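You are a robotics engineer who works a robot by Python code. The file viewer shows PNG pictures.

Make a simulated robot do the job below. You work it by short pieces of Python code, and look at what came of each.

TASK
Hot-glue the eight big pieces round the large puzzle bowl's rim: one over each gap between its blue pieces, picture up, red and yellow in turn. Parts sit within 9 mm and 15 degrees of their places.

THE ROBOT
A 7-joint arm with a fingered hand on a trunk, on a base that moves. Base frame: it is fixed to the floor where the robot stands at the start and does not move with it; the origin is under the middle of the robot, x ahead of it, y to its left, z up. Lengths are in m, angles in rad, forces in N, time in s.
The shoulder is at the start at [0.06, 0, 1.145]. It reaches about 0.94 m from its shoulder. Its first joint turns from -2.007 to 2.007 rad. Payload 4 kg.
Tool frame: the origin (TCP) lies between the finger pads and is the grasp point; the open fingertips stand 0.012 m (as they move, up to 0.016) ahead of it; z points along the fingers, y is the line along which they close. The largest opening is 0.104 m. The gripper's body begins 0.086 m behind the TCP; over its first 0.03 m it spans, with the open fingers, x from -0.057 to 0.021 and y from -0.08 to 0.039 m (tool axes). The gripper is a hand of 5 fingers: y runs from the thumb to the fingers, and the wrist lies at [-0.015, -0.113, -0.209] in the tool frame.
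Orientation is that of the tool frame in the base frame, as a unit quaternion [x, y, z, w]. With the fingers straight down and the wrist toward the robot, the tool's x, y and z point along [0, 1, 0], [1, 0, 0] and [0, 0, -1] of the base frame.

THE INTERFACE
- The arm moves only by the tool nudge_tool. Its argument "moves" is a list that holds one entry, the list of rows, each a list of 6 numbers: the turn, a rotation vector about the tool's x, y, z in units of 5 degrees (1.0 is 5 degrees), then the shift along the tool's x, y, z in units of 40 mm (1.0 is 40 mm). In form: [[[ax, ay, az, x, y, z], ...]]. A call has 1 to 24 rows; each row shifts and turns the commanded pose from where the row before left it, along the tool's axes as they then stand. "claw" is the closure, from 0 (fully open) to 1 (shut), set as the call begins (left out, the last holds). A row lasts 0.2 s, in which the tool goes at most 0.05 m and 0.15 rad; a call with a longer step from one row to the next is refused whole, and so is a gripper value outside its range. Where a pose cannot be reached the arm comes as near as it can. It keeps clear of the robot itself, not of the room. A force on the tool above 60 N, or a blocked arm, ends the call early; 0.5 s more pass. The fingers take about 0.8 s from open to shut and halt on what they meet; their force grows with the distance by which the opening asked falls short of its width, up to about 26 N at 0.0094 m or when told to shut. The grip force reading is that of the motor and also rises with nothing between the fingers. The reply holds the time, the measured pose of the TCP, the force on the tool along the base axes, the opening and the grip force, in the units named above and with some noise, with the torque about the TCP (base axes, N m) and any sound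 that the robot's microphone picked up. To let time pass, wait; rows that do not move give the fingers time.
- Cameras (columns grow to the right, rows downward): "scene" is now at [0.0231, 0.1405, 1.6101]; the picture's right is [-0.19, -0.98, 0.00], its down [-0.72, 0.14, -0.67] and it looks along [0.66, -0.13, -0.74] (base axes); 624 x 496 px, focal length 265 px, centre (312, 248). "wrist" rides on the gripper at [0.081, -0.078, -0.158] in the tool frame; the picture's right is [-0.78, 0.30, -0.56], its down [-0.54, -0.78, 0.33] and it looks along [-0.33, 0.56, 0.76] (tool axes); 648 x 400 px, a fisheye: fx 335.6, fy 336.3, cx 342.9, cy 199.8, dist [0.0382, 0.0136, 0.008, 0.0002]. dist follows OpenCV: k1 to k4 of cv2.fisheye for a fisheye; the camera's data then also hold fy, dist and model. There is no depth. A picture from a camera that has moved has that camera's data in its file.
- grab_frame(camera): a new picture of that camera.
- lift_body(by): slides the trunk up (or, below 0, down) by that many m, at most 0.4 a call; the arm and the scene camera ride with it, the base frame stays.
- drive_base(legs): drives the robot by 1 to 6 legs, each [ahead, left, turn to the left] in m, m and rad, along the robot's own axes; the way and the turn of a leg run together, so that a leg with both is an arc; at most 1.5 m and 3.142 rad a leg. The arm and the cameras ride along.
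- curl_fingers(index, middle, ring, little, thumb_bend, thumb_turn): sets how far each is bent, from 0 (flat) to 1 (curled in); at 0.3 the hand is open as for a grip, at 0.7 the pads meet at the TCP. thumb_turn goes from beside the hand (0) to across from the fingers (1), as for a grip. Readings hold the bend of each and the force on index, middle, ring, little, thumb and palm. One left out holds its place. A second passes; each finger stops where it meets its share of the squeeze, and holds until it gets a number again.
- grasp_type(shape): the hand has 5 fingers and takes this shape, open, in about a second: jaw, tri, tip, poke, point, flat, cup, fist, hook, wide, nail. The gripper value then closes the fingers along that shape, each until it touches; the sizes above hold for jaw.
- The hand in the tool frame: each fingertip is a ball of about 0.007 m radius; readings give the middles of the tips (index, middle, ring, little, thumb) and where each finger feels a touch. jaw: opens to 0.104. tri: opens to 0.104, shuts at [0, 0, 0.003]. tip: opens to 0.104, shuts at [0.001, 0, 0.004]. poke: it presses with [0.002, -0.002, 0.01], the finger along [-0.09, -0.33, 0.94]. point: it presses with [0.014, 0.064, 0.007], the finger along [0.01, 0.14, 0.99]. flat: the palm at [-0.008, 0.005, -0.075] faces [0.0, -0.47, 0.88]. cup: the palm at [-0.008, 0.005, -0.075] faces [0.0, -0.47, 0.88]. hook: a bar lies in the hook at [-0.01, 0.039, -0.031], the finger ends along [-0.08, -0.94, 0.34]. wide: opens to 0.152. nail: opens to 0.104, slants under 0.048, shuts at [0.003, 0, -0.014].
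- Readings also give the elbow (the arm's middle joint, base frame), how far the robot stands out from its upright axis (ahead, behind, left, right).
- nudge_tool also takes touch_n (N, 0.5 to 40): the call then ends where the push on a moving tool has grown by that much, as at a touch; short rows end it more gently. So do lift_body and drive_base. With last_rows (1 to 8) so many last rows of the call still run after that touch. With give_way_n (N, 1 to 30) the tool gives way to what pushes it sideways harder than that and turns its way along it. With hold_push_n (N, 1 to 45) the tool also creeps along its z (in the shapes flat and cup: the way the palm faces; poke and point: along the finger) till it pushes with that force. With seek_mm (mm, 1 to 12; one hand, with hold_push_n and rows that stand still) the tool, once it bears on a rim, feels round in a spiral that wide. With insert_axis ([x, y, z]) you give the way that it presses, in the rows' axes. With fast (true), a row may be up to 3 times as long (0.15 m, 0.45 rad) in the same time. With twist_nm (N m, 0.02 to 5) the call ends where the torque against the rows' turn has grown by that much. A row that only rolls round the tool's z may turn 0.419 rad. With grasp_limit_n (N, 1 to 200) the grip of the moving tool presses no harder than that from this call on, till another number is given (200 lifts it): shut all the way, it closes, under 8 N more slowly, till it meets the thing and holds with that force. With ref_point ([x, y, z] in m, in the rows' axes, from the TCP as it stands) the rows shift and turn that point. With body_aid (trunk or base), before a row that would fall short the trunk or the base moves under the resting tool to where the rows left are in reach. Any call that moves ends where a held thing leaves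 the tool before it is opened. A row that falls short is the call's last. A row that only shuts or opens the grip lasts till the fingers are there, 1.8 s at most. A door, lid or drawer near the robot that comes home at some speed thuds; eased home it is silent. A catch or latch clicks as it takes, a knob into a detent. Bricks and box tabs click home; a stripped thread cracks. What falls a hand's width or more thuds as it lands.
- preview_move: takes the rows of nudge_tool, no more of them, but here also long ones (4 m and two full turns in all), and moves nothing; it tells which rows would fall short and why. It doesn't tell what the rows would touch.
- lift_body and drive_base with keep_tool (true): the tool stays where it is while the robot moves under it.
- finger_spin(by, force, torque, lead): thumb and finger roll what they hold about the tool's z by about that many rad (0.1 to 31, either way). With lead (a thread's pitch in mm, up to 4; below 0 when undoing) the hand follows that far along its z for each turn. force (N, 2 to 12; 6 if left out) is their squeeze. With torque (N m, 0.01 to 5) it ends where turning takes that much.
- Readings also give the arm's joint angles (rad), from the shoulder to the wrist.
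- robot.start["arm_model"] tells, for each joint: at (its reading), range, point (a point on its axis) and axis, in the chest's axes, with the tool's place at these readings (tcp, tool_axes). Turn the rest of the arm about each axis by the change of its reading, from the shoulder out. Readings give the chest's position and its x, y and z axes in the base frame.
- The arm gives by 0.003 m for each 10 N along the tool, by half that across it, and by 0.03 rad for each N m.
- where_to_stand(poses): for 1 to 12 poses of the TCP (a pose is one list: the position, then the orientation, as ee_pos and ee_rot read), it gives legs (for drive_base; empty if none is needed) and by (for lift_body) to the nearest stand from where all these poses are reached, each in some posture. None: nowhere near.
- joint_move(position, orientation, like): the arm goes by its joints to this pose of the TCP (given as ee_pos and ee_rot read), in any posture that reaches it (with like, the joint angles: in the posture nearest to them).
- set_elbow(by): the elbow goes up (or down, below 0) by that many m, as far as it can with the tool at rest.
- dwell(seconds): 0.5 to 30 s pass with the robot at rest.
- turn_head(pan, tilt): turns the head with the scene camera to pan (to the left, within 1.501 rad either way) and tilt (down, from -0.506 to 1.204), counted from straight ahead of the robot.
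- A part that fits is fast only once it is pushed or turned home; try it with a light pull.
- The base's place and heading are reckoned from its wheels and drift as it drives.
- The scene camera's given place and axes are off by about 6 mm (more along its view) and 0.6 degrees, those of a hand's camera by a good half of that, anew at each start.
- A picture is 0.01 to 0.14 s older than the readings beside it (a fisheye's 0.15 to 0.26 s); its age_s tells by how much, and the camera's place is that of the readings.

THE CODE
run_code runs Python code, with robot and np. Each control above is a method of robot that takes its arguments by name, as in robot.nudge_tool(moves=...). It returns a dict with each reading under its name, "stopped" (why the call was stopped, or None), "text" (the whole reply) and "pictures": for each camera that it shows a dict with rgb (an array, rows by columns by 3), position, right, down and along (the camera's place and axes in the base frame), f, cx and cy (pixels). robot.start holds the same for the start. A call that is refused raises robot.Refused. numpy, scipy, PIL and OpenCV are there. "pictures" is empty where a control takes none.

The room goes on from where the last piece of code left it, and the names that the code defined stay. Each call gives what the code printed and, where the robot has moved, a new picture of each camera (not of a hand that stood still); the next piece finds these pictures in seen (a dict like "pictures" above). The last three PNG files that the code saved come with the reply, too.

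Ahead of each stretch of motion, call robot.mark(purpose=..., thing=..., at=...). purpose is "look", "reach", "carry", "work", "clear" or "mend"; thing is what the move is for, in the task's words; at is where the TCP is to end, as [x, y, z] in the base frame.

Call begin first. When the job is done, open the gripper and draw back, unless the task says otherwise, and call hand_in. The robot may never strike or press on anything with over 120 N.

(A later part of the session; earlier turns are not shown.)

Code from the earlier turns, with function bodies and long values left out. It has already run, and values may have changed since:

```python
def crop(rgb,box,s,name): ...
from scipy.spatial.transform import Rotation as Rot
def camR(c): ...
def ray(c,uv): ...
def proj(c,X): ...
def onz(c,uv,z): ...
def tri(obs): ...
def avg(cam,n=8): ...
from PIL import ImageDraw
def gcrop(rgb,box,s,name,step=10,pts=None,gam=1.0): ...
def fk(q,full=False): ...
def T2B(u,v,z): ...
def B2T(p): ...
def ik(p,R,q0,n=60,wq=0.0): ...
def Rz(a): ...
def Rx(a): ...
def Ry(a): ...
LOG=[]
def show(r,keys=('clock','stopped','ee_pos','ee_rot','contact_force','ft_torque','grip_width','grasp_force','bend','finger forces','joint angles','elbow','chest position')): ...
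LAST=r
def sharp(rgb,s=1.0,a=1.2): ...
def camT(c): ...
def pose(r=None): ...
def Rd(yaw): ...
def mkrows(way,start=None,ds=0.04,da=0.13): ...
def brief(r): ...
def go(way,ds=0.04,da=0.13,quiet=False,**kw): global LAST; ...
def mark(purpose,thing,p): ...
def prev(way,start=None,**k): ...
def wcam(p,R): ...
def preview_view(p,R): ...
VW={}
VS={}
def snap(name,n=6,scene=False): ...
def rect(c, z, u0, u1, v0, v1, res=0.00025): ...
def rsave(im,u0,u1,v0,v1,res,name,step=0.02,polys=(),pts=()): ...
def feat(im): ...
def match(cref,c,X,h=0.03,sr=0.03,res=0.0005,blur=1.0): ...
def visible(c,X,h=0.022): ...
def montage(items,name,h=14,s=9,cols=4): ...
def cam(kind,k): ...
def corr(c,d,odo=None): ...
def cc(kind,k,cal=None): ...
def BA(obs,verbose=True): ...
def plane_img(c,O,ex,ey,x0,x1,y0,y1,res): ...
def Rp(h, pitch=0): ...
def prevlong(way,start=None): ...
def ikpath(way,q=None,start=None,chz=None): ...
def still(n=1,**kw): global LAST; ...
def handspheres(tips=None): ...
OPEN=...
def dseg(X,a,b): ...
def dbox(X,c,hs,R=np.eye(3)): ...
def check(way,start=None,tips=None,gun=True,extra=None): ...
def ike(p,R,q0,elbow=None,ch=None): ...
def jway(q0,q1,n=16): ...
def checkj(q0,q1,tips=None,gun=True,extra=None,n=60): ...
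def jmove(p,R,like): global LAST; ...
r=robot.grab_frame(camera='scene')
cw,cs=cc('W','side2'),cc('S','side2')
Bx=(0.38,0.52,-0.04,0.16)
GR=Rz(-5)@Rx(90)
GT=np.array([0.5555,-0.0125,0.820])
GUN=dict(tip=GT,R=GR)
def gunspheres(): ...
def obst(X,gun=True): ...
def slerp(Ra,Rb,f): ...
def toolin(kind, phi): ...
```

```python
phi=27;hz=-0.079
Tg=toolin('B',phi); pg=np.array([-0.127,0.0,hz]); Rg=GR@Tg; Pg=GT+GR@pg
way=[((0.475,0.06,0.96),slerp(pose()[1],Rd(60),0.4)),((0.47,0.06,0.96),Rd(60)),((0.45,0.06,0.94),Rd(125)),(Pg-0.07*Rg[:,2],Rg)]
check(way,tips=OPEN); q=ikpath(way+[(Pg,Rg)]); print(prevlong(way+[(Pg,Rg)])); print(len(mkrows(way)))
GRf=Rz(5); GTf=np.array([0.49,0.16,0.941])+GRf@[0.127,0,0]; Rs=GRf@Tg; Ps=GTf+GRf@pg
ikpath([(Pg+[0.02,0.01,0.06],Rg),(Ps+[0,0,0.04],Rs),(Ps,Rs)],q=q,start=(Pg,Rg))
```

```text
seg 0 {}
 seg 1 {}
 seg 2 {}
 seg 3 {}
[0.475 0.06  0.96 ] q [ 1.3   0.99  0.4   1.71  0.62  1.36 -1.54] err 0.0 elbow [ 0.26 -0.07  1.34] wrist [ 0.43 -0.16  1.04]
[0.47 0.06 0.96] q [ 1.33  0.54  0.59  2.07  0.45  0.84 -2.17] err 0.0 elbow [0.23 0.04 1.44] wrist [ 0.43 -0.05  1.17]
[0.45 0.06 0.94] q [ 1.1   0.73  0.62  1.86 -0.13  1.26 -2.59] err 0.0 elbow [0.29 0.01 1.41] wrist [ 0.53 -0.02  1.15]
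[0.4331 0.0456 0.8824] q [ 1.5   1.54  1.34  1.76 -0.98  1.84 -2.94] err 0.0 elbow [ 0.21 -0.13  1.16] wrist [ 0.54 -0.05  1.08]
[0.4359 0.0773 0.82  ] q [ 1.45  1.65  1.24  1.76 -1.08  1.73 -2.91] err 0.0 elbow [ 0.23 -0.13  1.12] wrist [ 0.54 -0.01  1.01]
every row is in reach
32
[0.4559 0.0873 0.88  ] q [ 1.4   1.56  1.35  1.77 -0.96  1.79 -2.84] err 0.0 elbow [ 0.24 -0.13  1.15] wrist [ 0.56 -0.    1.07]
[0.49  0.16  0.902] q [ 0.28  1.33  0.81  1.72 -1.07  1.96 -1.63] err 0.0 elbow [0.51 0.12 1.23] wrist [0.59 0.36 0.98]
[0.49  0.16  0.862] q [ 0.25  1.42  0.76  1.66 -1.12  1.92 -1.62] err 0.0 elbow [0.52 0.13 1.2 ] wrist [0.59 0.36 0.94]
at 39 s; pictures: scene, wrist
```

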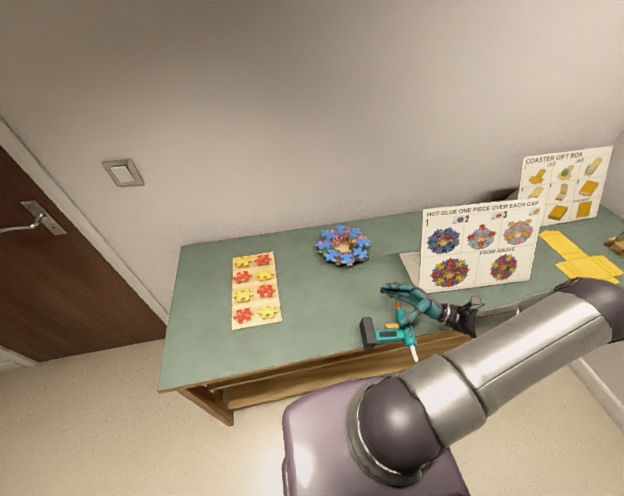

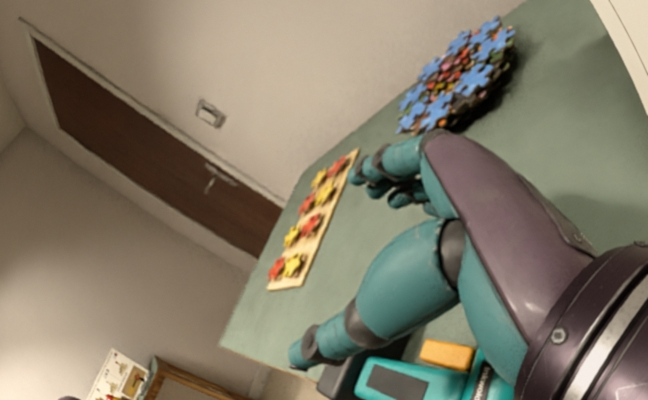

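```python
mark('mend','glue gun',way[-1][0])
go(way[:2])
c=snap('ly1',n=4)
go(way[2:],claw=0.15)
c=snap('ly2',n=4,scene=True)
def gunoutline():
    L=[np.array([[0,0,0],[-0.039,0,0.009],[-0.039,0,0.014],[-0.09,0,0.021],[-0.155,0,0.021],[-0.164,0,0.006],[-0.21,0,0.006],[-0.21,0,-0.006],[-0.164,0,-0.006],[-0.155,0,-0.021],[-0.09,0,-0.021],[-0.039,0,-0.014],[-0.039,0,-0.009],[0,0,0]])]
    L+=[np.array([[-0.1105,0,-0.021],[-0.1105,0,-0.116],[-0.1435,0,-0.116],[-0.1435,0,-0.021]])]
    L+=[np.array([[-0.107,y,-0.021],[-0.091,y,-0.021],[-0.091,y,-0.062],[-0.107,y,-0.062],[-0.107,y,-0.021]]) for y in(.006,-.006)]
    L+=[np.array([[-0.07,y,-0.116],[-0.155,y,-0.116],[-0.155,y,-0.141],[-0.07,y,-0.141],[-0.07,y,-0.116]]) for y in(.023,-.023)]
    return L
def overlay(c,lines,name,box=(0,0,648,400),s=2,gam=0.8,pts=None):
    I=gcrop(c['rgb'],box,s,name,20,gam=gam,pts=None if pts is None else proj(c,pts));d=ImageDraw.Draw(I)
    for L in lines:
        Ld=np.vstack([np.linspace(L[i],L[i+1],4) for i in range(len(L)-1)])
        d.line([((x+.5-box[0])*s,(y+.5-box[1])*s) for x,y in proj(c,Ld)],fill=(255,0,255))
    I.save(name); return I
def gunlines(T=None,R=None):
    T=GUN['tip'] if T is None else T; R=GUN['R'] if R is None else R
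    return [T+L@R.T for L in gunoutline()]
overlay(cc('W','ly1'),gunlines(),'a.png');overlay(cc('W','ly2'),gunlines(),'b.png')
```

```text
t=42.8 stop=None p=[0.4693 0.0601 0.9604] ypr=[60.  -0.   0.3] F=[ 0.4 -0.8 -0.7] w=0.0961 gf=0.0 bend=[0.31, 0.3, 0.3, 0.3, 0.34, 0.97] ff=[0.1, 0.0, 0.1, 0.0, 0.0, 0.1]
   q=[1.339, 0.553, 0.604, 2.063, 0.433, 0.838, -2.157] elbow=[0.2264 0.0396 1.4408] chest=[0.1238 0.2181 1.1454]
   err mm [-0.7  0.1  0.4] deg [ 0.14  0.21 -0.03]
t=47.0 stop=None p=[0.4337 0.0455 0.8808] ypr=[175.1   0.3 -27. ] F=[-0.  -1.  -0.3] w=0.089 gf=0.0 bend=[0.36, 0.36, 0.36, 0.38, 0.36, 0.98] ff=[0.0, 0.1, 0.1, 0.0, 0.1, 0.0]
   q=[1.47, 1.438, 1.25, 1.758, -0.915, 1.754, -3.016] elbow=[ 0.2189 -0.1268  1.1883] chest=[0.126  0.2173 1.1453]
   err mm [ 0.6 -0.1 -1.6] deg [ 0.02 -0.27  0.09]
at 47 s; pictures: scene, wrist, a.png, b.png
```

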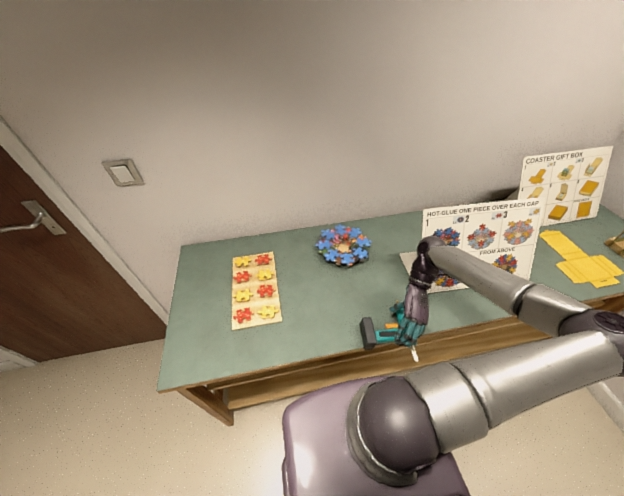

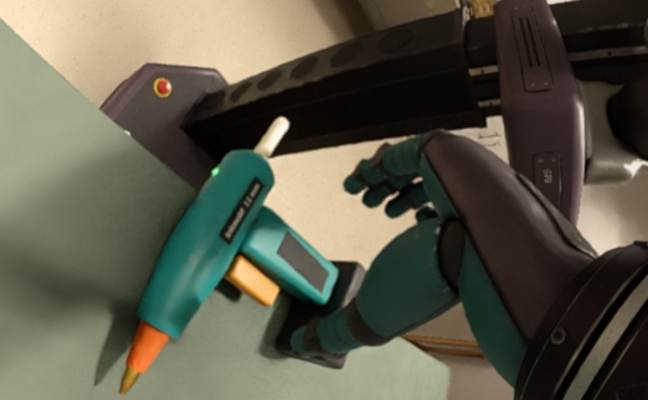

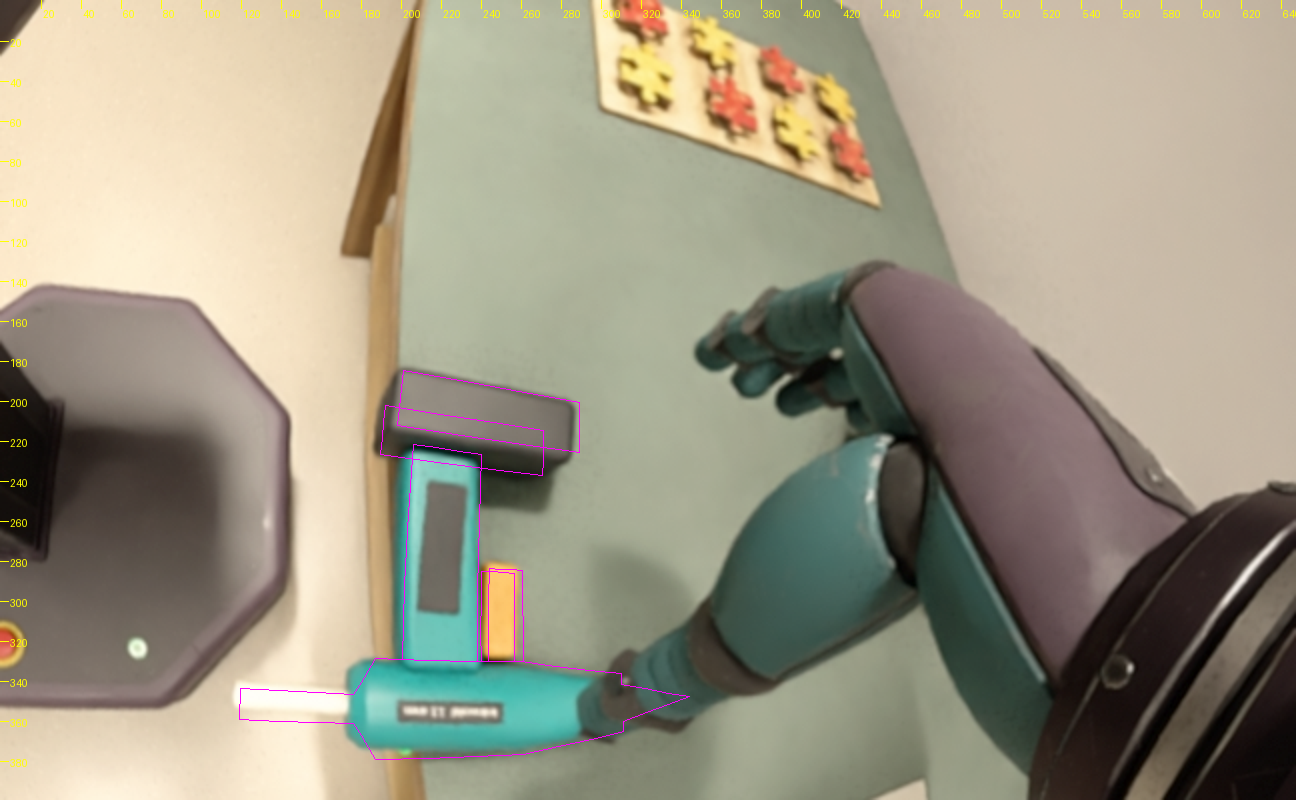

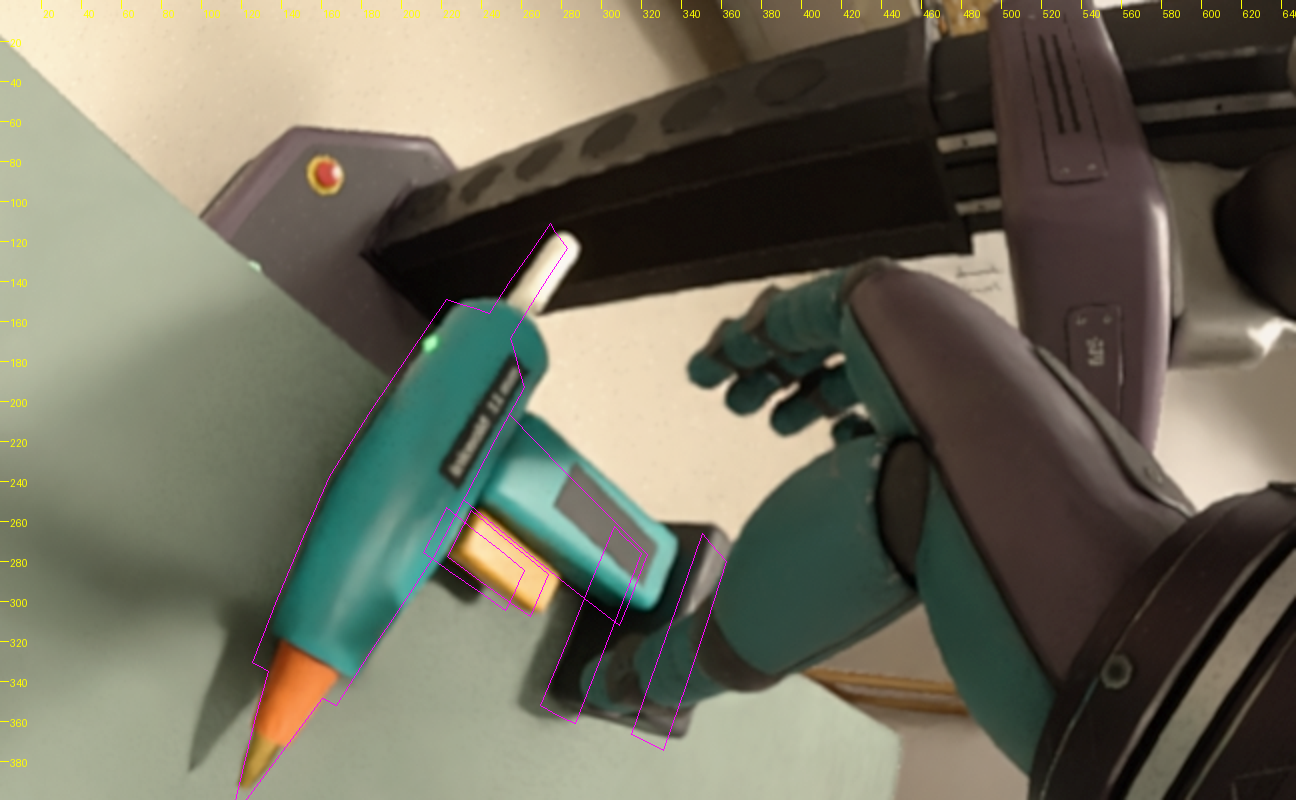

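```python
c1,c2=cc('W','ly1'),cc('W','ly2')
gcrop(sharp(c1['rgb']),(180,175,300,385),5.5,'a.png',10,gam=0.7);gcrop(sharp(c2['rgb']),(210,195,370,330),7,'b.png',10,gam=0.7)
```

```text
at 47 s; pictures: a.png, b.png
```

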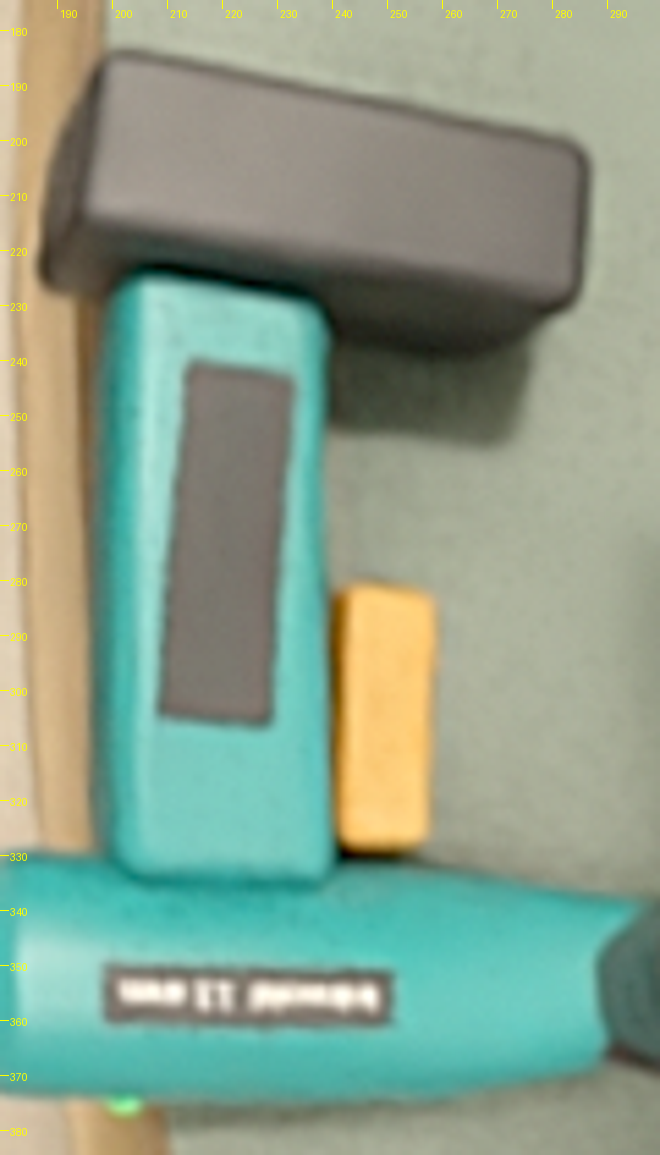

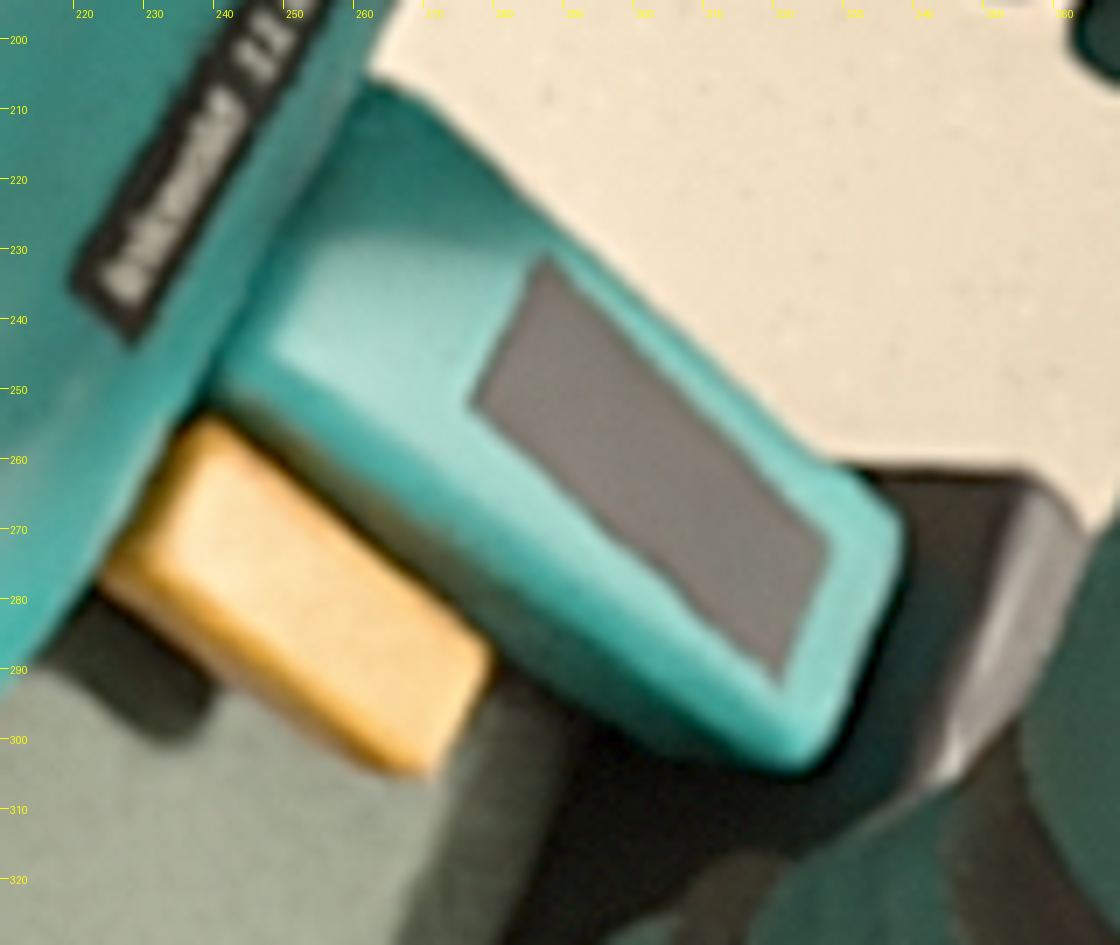

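```python
K={}
for n,a,b in [('pad FB',(233,242),(319.3,293)),('pad BB',(213.7,239.7),(326.7,271.5)),('pad FT',(228.7,306.8),(276.7,252.3)),('pad BT',(208.3,305),(287.3,230.5)),('trig FB',(259,282),(270,306)),('trig BB',(241.5,280),(280.5,288)),('trig FT',(258,329),(227,273)),('trig BT',(241,329),(239.5,253)),('label F up',(250.7,361),(218.5,235)),('label F lo',(251.3,351),(228.5,244.5)),('led',(202,374.7),(214.5,170.5))]:
    K[n],e=tri([(c1,a),(c2,b)]); print(n,K[n],e)
print(onz(c2,(121,393.5),0.82),onz(c2,(121,393.5),0.818),onz(c1,(117,347),0.819),onz(c2,(283,117.5),0.819))
for n,uv,z in [('h back',(197.5,270),0.822),('h front',(238.7,270),0.828),('h bottom',(220,225),0.835),('batt top',(240,237),0.802),('batt bot',(240,192.5),0.844)]:
    print(n,onz(c1,uv,z)[0])
```

```text
pad FB [0.4432 0.094  0.8372] [array([ 0.5, -0.3]), array([-0.2, -0.6])]
pad BB [0.4256 0.0951 0.8372] [array([-0.,  0.]), array([0., 0.])]
pad FT [0.4367 0.039  0.8363] [array([ 0.7, -0.6]), array([-0.3, -1.1])]
pad BT [0.4195 0.0412 0.836 ] [array([ 0.6, -0.6]), array([-0.2, -1. ])]
trig FB [0.4678 0.0595 0.8278] [array([-0.,  0.]), array([0. , 0.1])]
trig BB [0.4525 0.0623 0.8278] [array([ 1. , -0.7]), array([-0.4, -1.5])]
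trig FT [0.4633 0.0176 0.8263] [array([-0.3,  0.3]), array([0.2, 0.6])]
trig BT [0.4482 0.0194 0.8269] [array([ 0.3, -0.3]), array([-0.2, -0.6])]
label F up [ 0.4505 -0.0075  0.8384] [array([ 0.4, -0.4]), array([-0.2, -1. ])]
label F lo [0.4518 0.0008 0.8389] [array([ 0.4, -0.4]), array([-0.2, -0.8])]
led [ 0.4125 -0.0171  0.8181] [array([ 0.4, -0.5]), array([-0.1, -0.8])]
[[ 0.5463 -0.0125  0.82  ]] [[ 0.5469 -0.0114  0.818 ]] [[0.3445 0.0092 0.819 ]] [[0.3421 0.0096 0.819 ]]
h back [0.4137 0.0715 0.822 ]
h front [0.4495 0.0706 0.828 ]
h bottom [0.432 0.109 0.835]
batt top [0.4604 0.1071 0.802 ]
batt bot [0.4486 0.1374 0.844 ]
at 47 s; pictures: none, as the robot has not moved
```

```python
GR=Rz(-6.3)@Rx(90); GT=np.array([0.5475,-0.013,0.820]); GUN=dict(tip=GT,R=GR)
def gunoutline():
    L=[np.array([[0,0,0],[-0.038,0,0.009],[-0.038,0,0.014],[-0.09,0,0.019],[-0.152,0,0.019],[-0.161,0,0.006],[-0.205,0,0.006],[-0.205,0,-0.006],[-0.161,0,-0.006],[-0.152,0,-0.019],[-0.09,0,-0.019],[-0.038,0,-0.014],[-0.038,0,-0.009],[0,0,0]])]
    L+=[np.array([[-0.1065,0,-0.019],[-0.1065,0,-0.110],[-0.1425,0,-0.110],[-0.1425,0,-0.019]])]
    L+=[np.array([[-0.103,y,-0.021],[-0.087,y,-0.021],[-0.087,y,-0.063],[-0.103,y,-0.063],[-0.103,y,-0.021]]) for y in(.007,-.007)]
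    L+=[np.array([[-0.068,y,-0.110],[-0.152,y,-0.110],[-0.152,y,-0.14],[-0.068,y,-0.14],[-0.068,y,-0.110]]) for y in(.023,-.023)]
    return L
def gunspheres():
    S=[[s,0,0,r] for s,r in((-0.003,.003),(-.015,.006),(-.03,.009),(-.05,.016),(-.07,.018),(-.09,.02),(-.11,.02),(-.13,.02),(-.145,.02),(-.172,.006),(-.186,.006),(-.2,.006))]
    S+=[[-0.1245,0,z,.018] for z in(-.035,-.05,-.065,-.08,-.095)]+[[-.095,0,z,.008] for z in(-.03,-.042,-.055)]
    S+=[[s,y,-.125,.015] for s in(-.082,-.1,-.12,-.138) for y in(-.009,.009)]
    return np.array(S)
phi=25; Tg=toolin('B',phi); pg=np.array([-0.1245,0.003,-0.0775]); Rg=GR@Tg; Pg=GT+GR@pg; print(Pg)
way=[(Pg-0.03*Rg[:,2],Rg,0.02),(Pg,Rg,0.008)]
check(way); print(prevlong(way))
mark('mend','glue gun',Pg)
go(way,touch_n=4)
c=snap('ly3',n=4)
overlay(cc('W','ly3'),gunlines(),'a.png')
```

```text
[0.4323 0.0777 0.823 ]
 seg 0 {'gun': (0.021, 20, 1.0)}
 seg 1 {'table': (0.012, 20, 1.0), 'gun': (0.011, 21, 1.0)}
every row is in reach
t=50.2 stop=None p=[0.4321 0.0765 0.8227] ypr=[173.8  -0.2 -25. ] F=[0.  0.6 0. ] w=0.089 gf=0.1 bend=[0.36, 0.36, 0.36, 0.38, 0.36, 0.98] ff=[0.0, 0.0, 0.0, 0.1, 0.0, 0.0]
   q=[1.41, 1.524, 1.154, 1.791, -0.997, 1.623, -2.922] elbow=[ 0.2392 -0.1252  1.1623] chest=[0.1261 0.2175 1.145 ]
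   err mm [-0.2 -1.2 -0.3] deg [0.02 0.18 0.05]
at 50 s; pictures: scene, wrist, a.png
```

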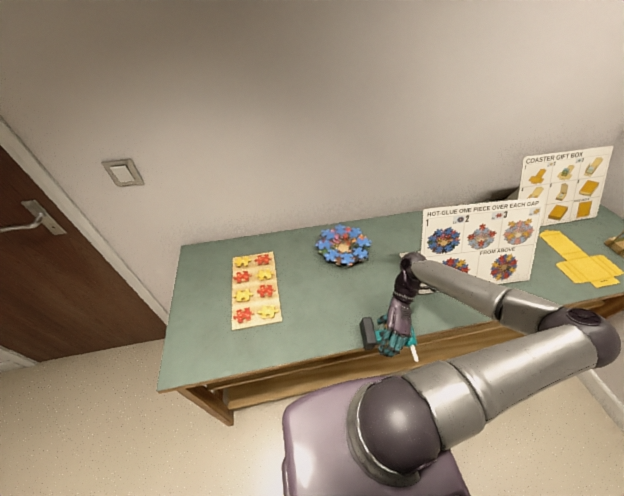

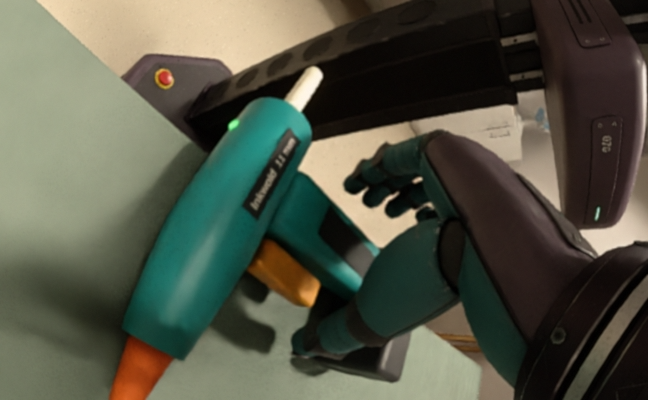

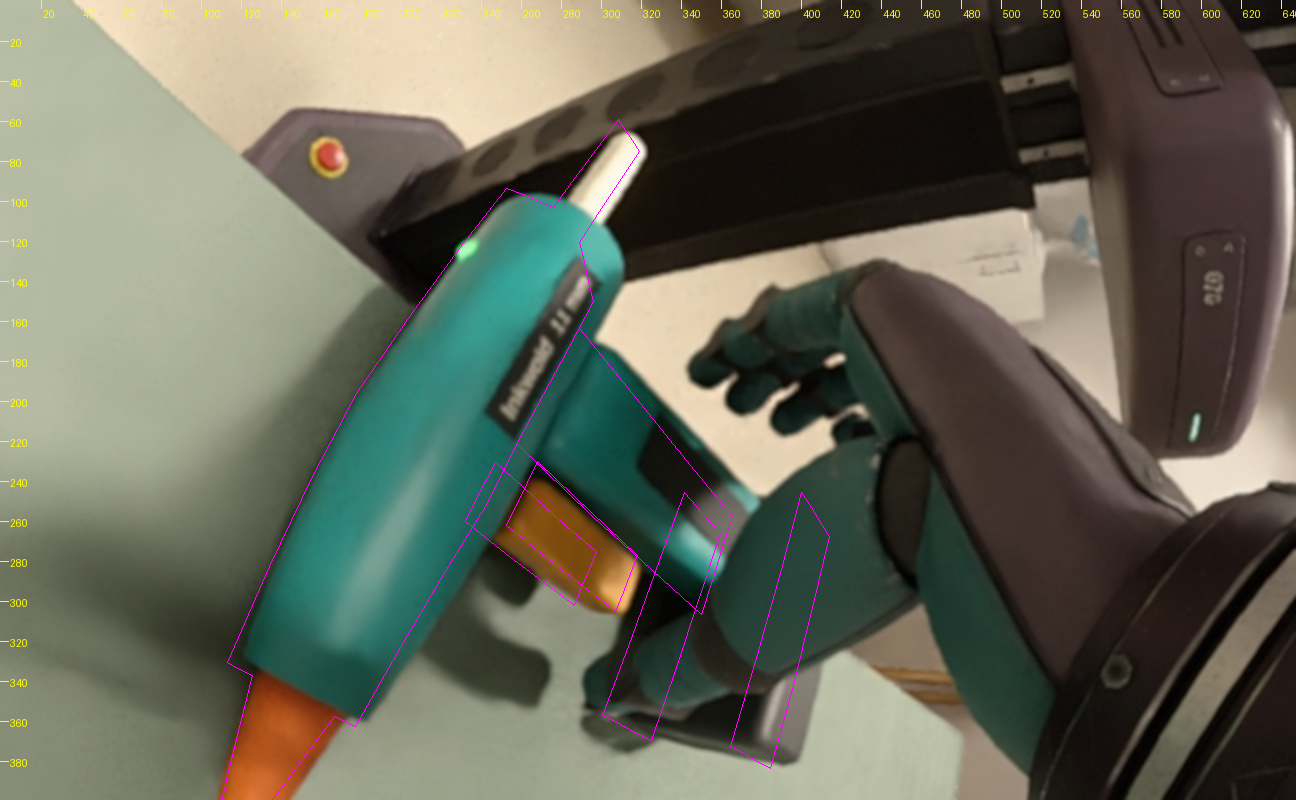

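```python
p,R=pose()
go([(p+[0,0.003,0],R)]+[(p+[0,0.003,0],R)]*5,claw=1.0)
print(LAST['fingertips'],LAST.get('touch'))
c=snap('ly4',n=4)
overlay(cc('W','ly4'),gunlines(),'a.png')
```

```text
t=51.9 stop=None p=[0.4311 0.0799 0.8243] ypr=[173.8  -0.2 -25. ] F=[ 0.5 -1.2  0.3] w=0.0426 gf=0.2 bend=[0.56, 0.56, 0.56, 0.45, 0.51, 1.0] ff=[0.0, 0.0, 0.3, 0.1, 0.0, 0.1]
   q=[1.407, 1.524, 1.155, 1.796, -0.995, 1.62, -2.916] elbow=[ 0.2387 -0.1257  1.1607] chest=[0.1261 0.2174 1.1449]
   err mm [-1.   0.4  1.6] deg [0. 0. 0.]
[[0.006, 0.0255, 0.004], [-0.0112, 0.0252, 0.0047], [-0.0276, 0.0261, 0.0001], [-0.0424, 0.0405, -0.0123], [0.0001, -0.0325, 0.0031]] None
at 52 s; pictures: scene, wrist, a.png
```

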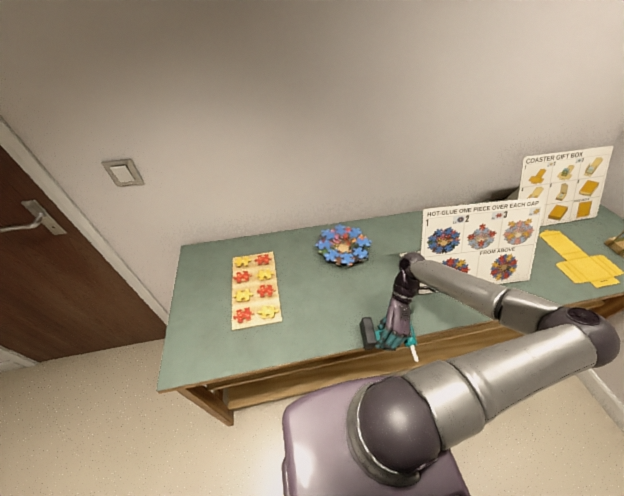

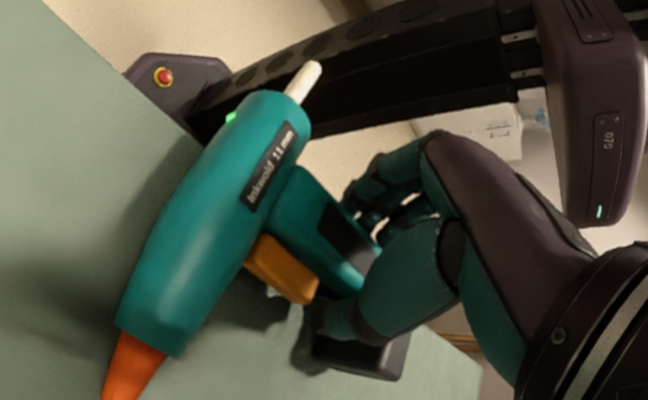

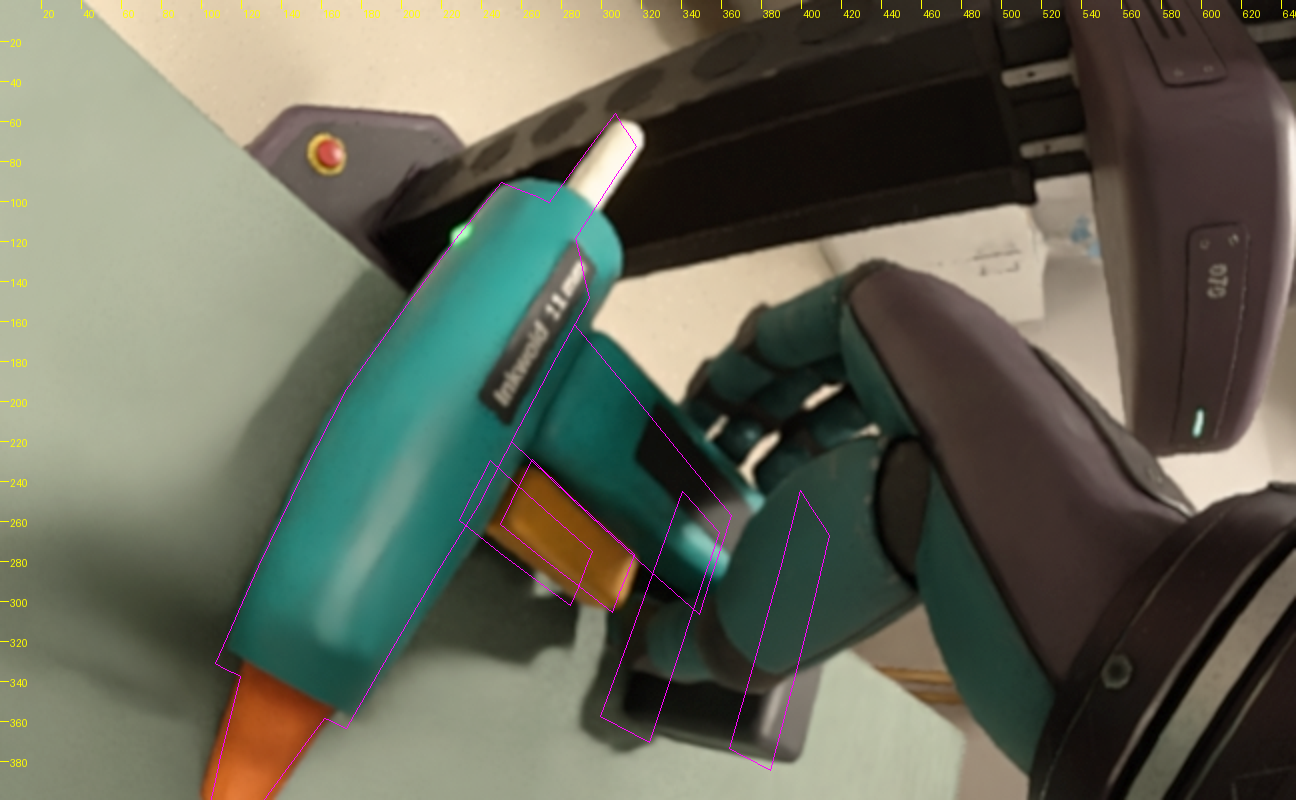

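```python
r=still(1,claw=1.0)
print(LAST['fingertips'],LAST.get('touch'))
c=snap('ly5',n=3)
overlay(cc('W','ly5'),gunlines(),'a.png')
```

```text
t=53.0 stop=None p=[0.4311 0.08   0.824 ] ypr=[173.9  -0.3 -25. ] F=[-0.2  0.1 -0.4] w=0.0299 gf=18.3 bend=[0.6, 0.6, 0.59, 0.45, 0.57, 1.0] ff=[10.4, 4.3, 1.5, 0.1, 15.8, 0.0]
   q=[1.407, 1.524, 1.154, 1.794, -0.995, 1.62, -2.916] elbow=[ 0.2415 -0.1258  1.1618] chest=[0.1261 0.2174 1.1449]
[[0.0053, 0.02, 0.0042], [-0.0107, 0.0212, 0.0028], [-0.0277, 0.0214, 0.0], [-0.0426, 0.0422, -0.0123], [-0.0008, -0.024, 0.0028]] [[0.0045, 0.0163, 0.0042], [-0.0114, 0.0157, 0.0035], [-0.0282, 0.0172, -0.0002], None, [0.0004, -0.0187, 0.0031]]
at 53 s; pictures: scene, wrist, a.png
```

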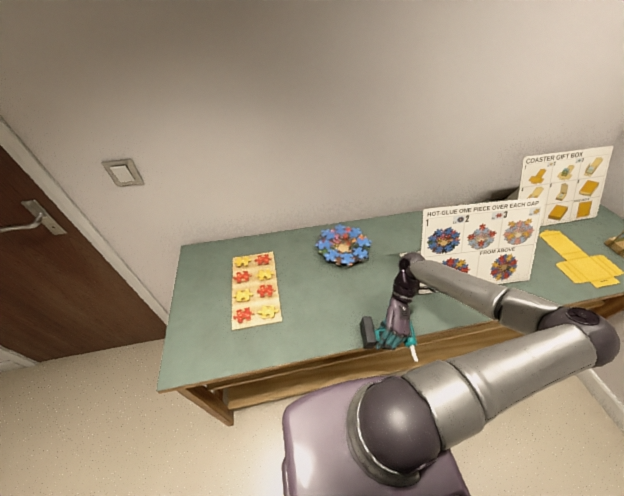

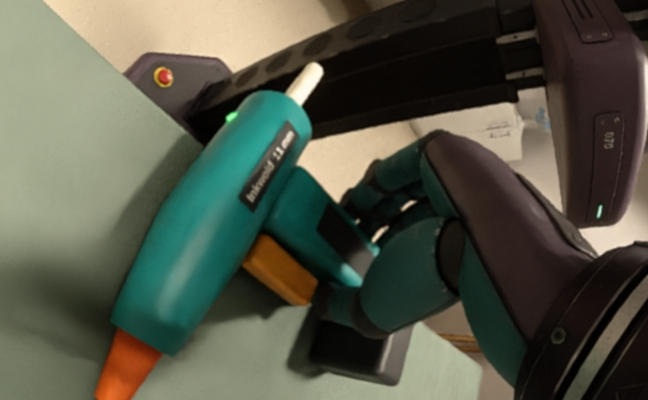

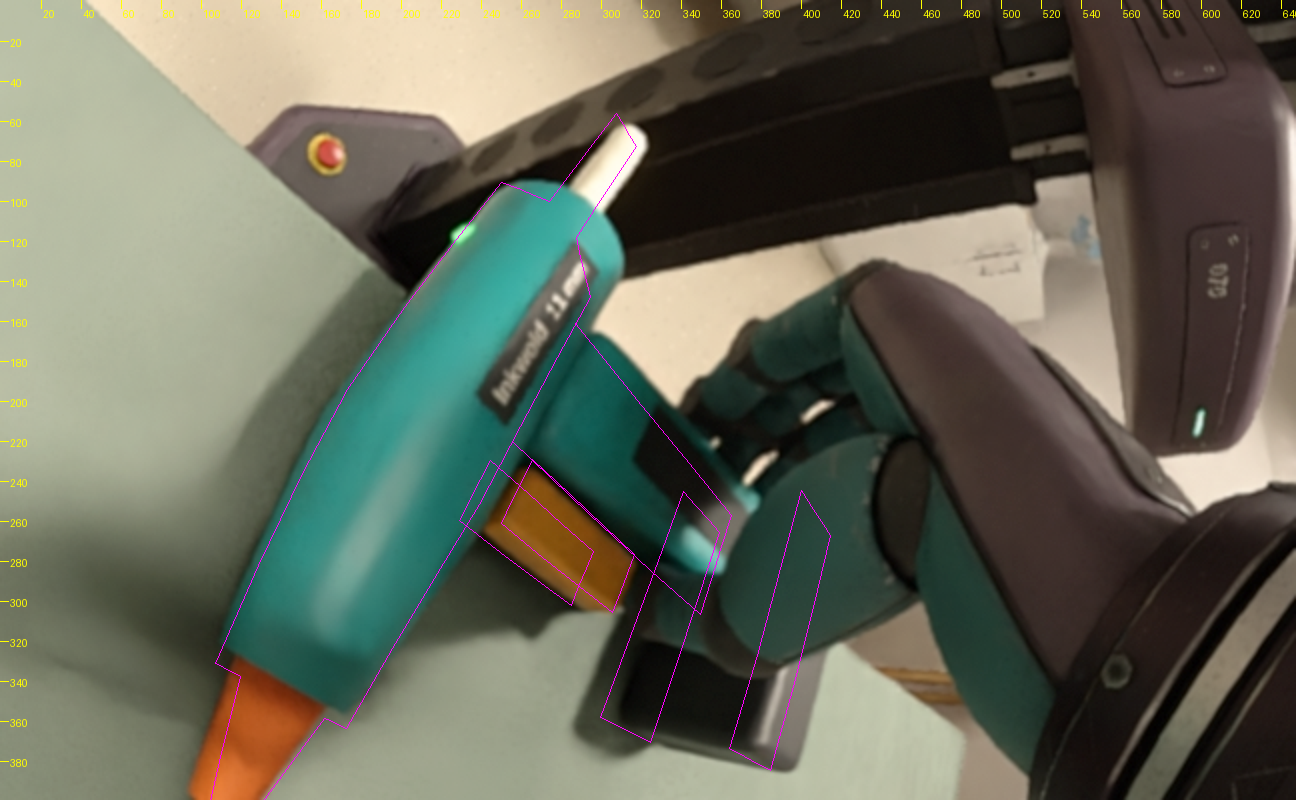

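```python
p,R=pose(); PB=(p.copy(),R.copy())
mark('mend','glue gun',p+[0.05,0.02,0.035])
go([(p+[0.003,0,0.01],R,0.005),(p+[0.05,0.02,0.035],R,0.02)])
c=snap('ly6',n=3)
p2,R2=pose()
overlay(cc('W','ly6'),[ (L-p)@R@R2.T+p2 for L in gunlines()],'a.png')
print(LAST['ft_torque'])
```

```text
t=54.8 stop=None p=[0.482  0.1006 0.8573] ypr=[173.8  -0.1 -24.8] F=[-0.3 -0.3 -3.5] w=0.0264 gf=26.4 bend=[0.6, 0.6, 0.6, 0.49, 0.57, 1.0] ff=[15.1, 5.2, 2.6, 0.0, 23.2, 0.0]
   q=[1.281, 1.491, 1.236, 1.71, -0.902, 1.667, -2.857] elbow=[ 0.2832 -0.114   1.1715] chest=[0.126  0.2179 1.1442]
   err mm [ 1.   0.6 -1.7] deg [-0.15 -0.17 -0.04]
[-0.02, 0.07, 0.03]
at 55 s; pictures: scene, wrist, a.png
```

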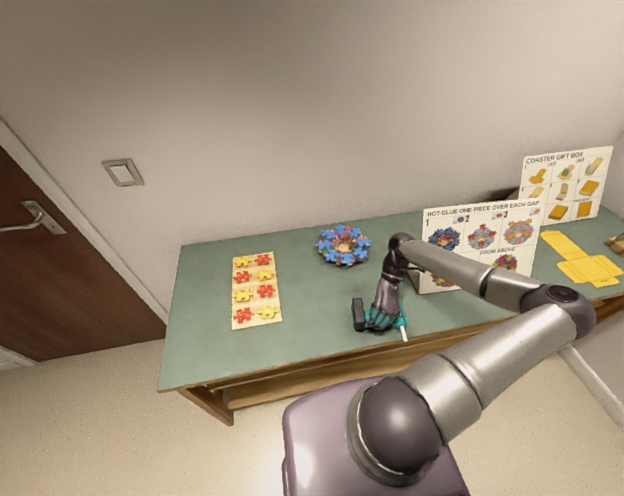

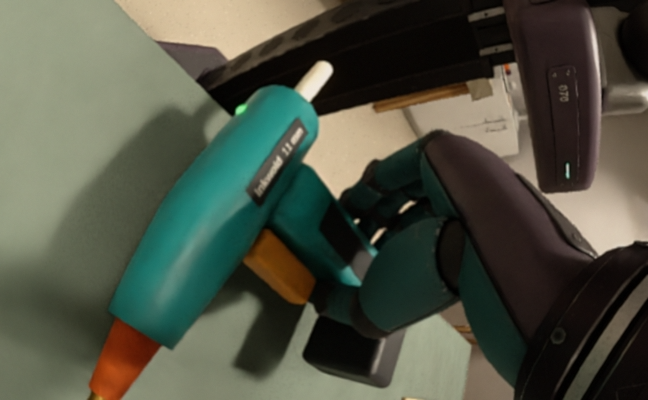

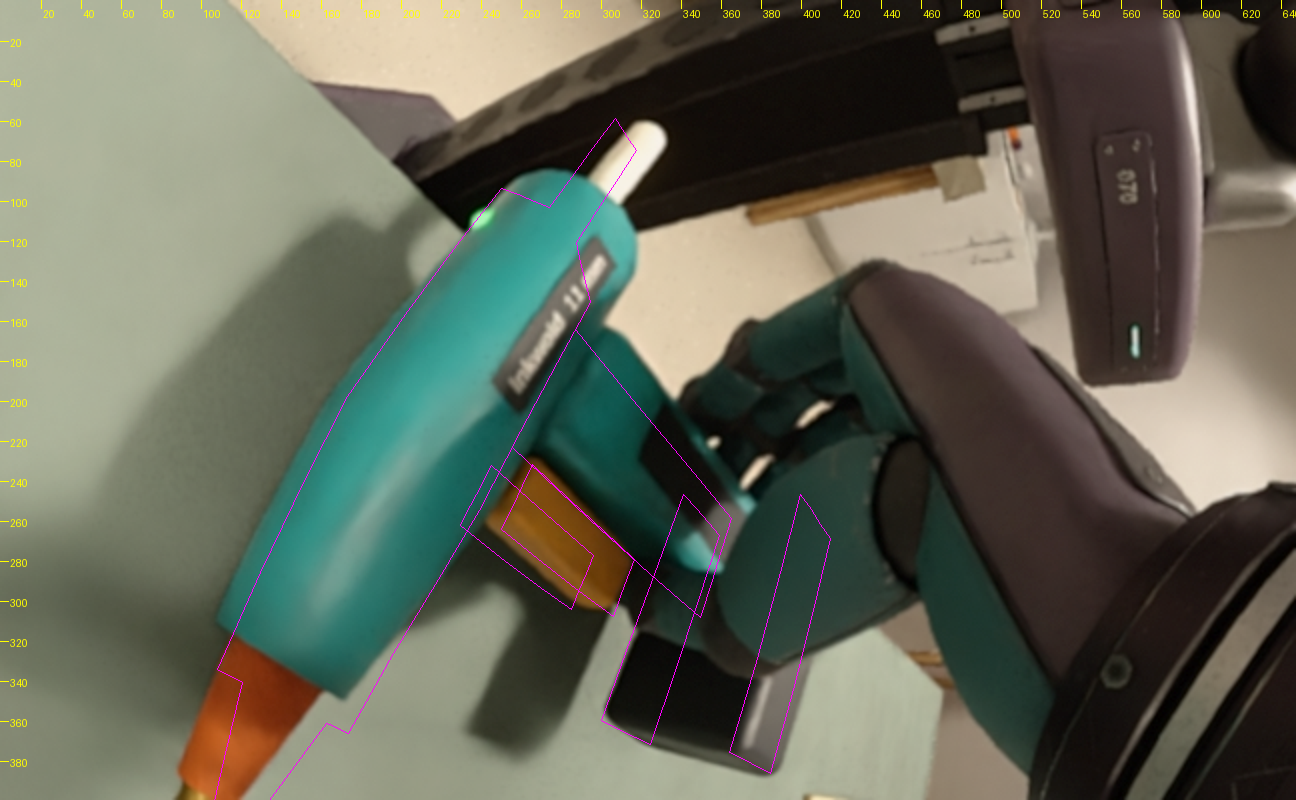

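```python
p,R=pose()
Rs=Rz(5)@(GR.T@PB[1]); Ps=np.array([0.487,0.16,0.8625])
way=[(np.array([0.487,0.13,0.895]),slerp(p is None or R,Rs,0.35)),(Ps+[0,0,0.03],Rs)]
ikpath(way); print(prevlong(way))
mark('mend','glue gun',Ps)
go(way,da=0.11)
c=snap('up1',n=4,scene=True)
KG={k:GR.T@(v-GT) for k,v in K.items()}; 
for k in KG: print(k,KG[k])
gcrop(sharp(c['rgb']),(60,30,440,400),3.2,'a.png',10,gam=0.7)
```

```text
[0.487 0.13  0.895] q [ 0.98  1.26  1.2   1.87 -0.99  1.65 -2.34] err 0.0 elbow [ 0.37 -0.06  1.25] wrist [0.6  0.16 1.1 ]
[0.487  0.16   0.8925] q [ 0.26  1.36  0.78  1.7  -1.07  1.96 -1.6 ] err 0.0 elbow [0.52 0.13 1.22] wrist [0.58 0.36 0.97]
every row is in reach
t=59.4 stop=None p=[0.4872 0.1593 0.8939] ypr=[-175.1   -0.1   65.1] F=[-0.5 -0.9 -3.1] w=0.0259 gf=25.8 bend=[0.61, 0.6, 0.6, 0.51, 0.57, 1.0] ff=[14.3, 6.6, 2.9, 0.1, 23.9, 0.0]
   q=[0.082, 1.227, 0.538, 1.71, -0.923, 1.775, -1.723] elbow=[0.5142 0.1885 1.2635] chest=[0.1273 0.2199 1.1462]
   err mm [ 0.2 -0.7  1.4] deg [-0.08 -0.07  0.2 ]
pad FB [-0.1154  0.0172 -0.0949]
pad BB [-0.133   0.0172 -0.0941]
pad FT [-0.1159  0.0163 -0.0395]
pad BT [-0.1332  0.016  -0.0398]
trig FB [-0.0871  0.0078 -0.0634]
trig BB [-0.1027  0.0078 -0.0644]
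trig FT [-0.0871  0.0063 -0.0212]
trig BT [-0.1022  0.0069 -0.0213]
label F up [-0.097   0.0184  0.0052]
label F lo [-0.0967  0.0189 -0.0032]
led [-0.1337 -0.0019  0.0189]
at 59 s; pictures: scene, wrist, a.png
```

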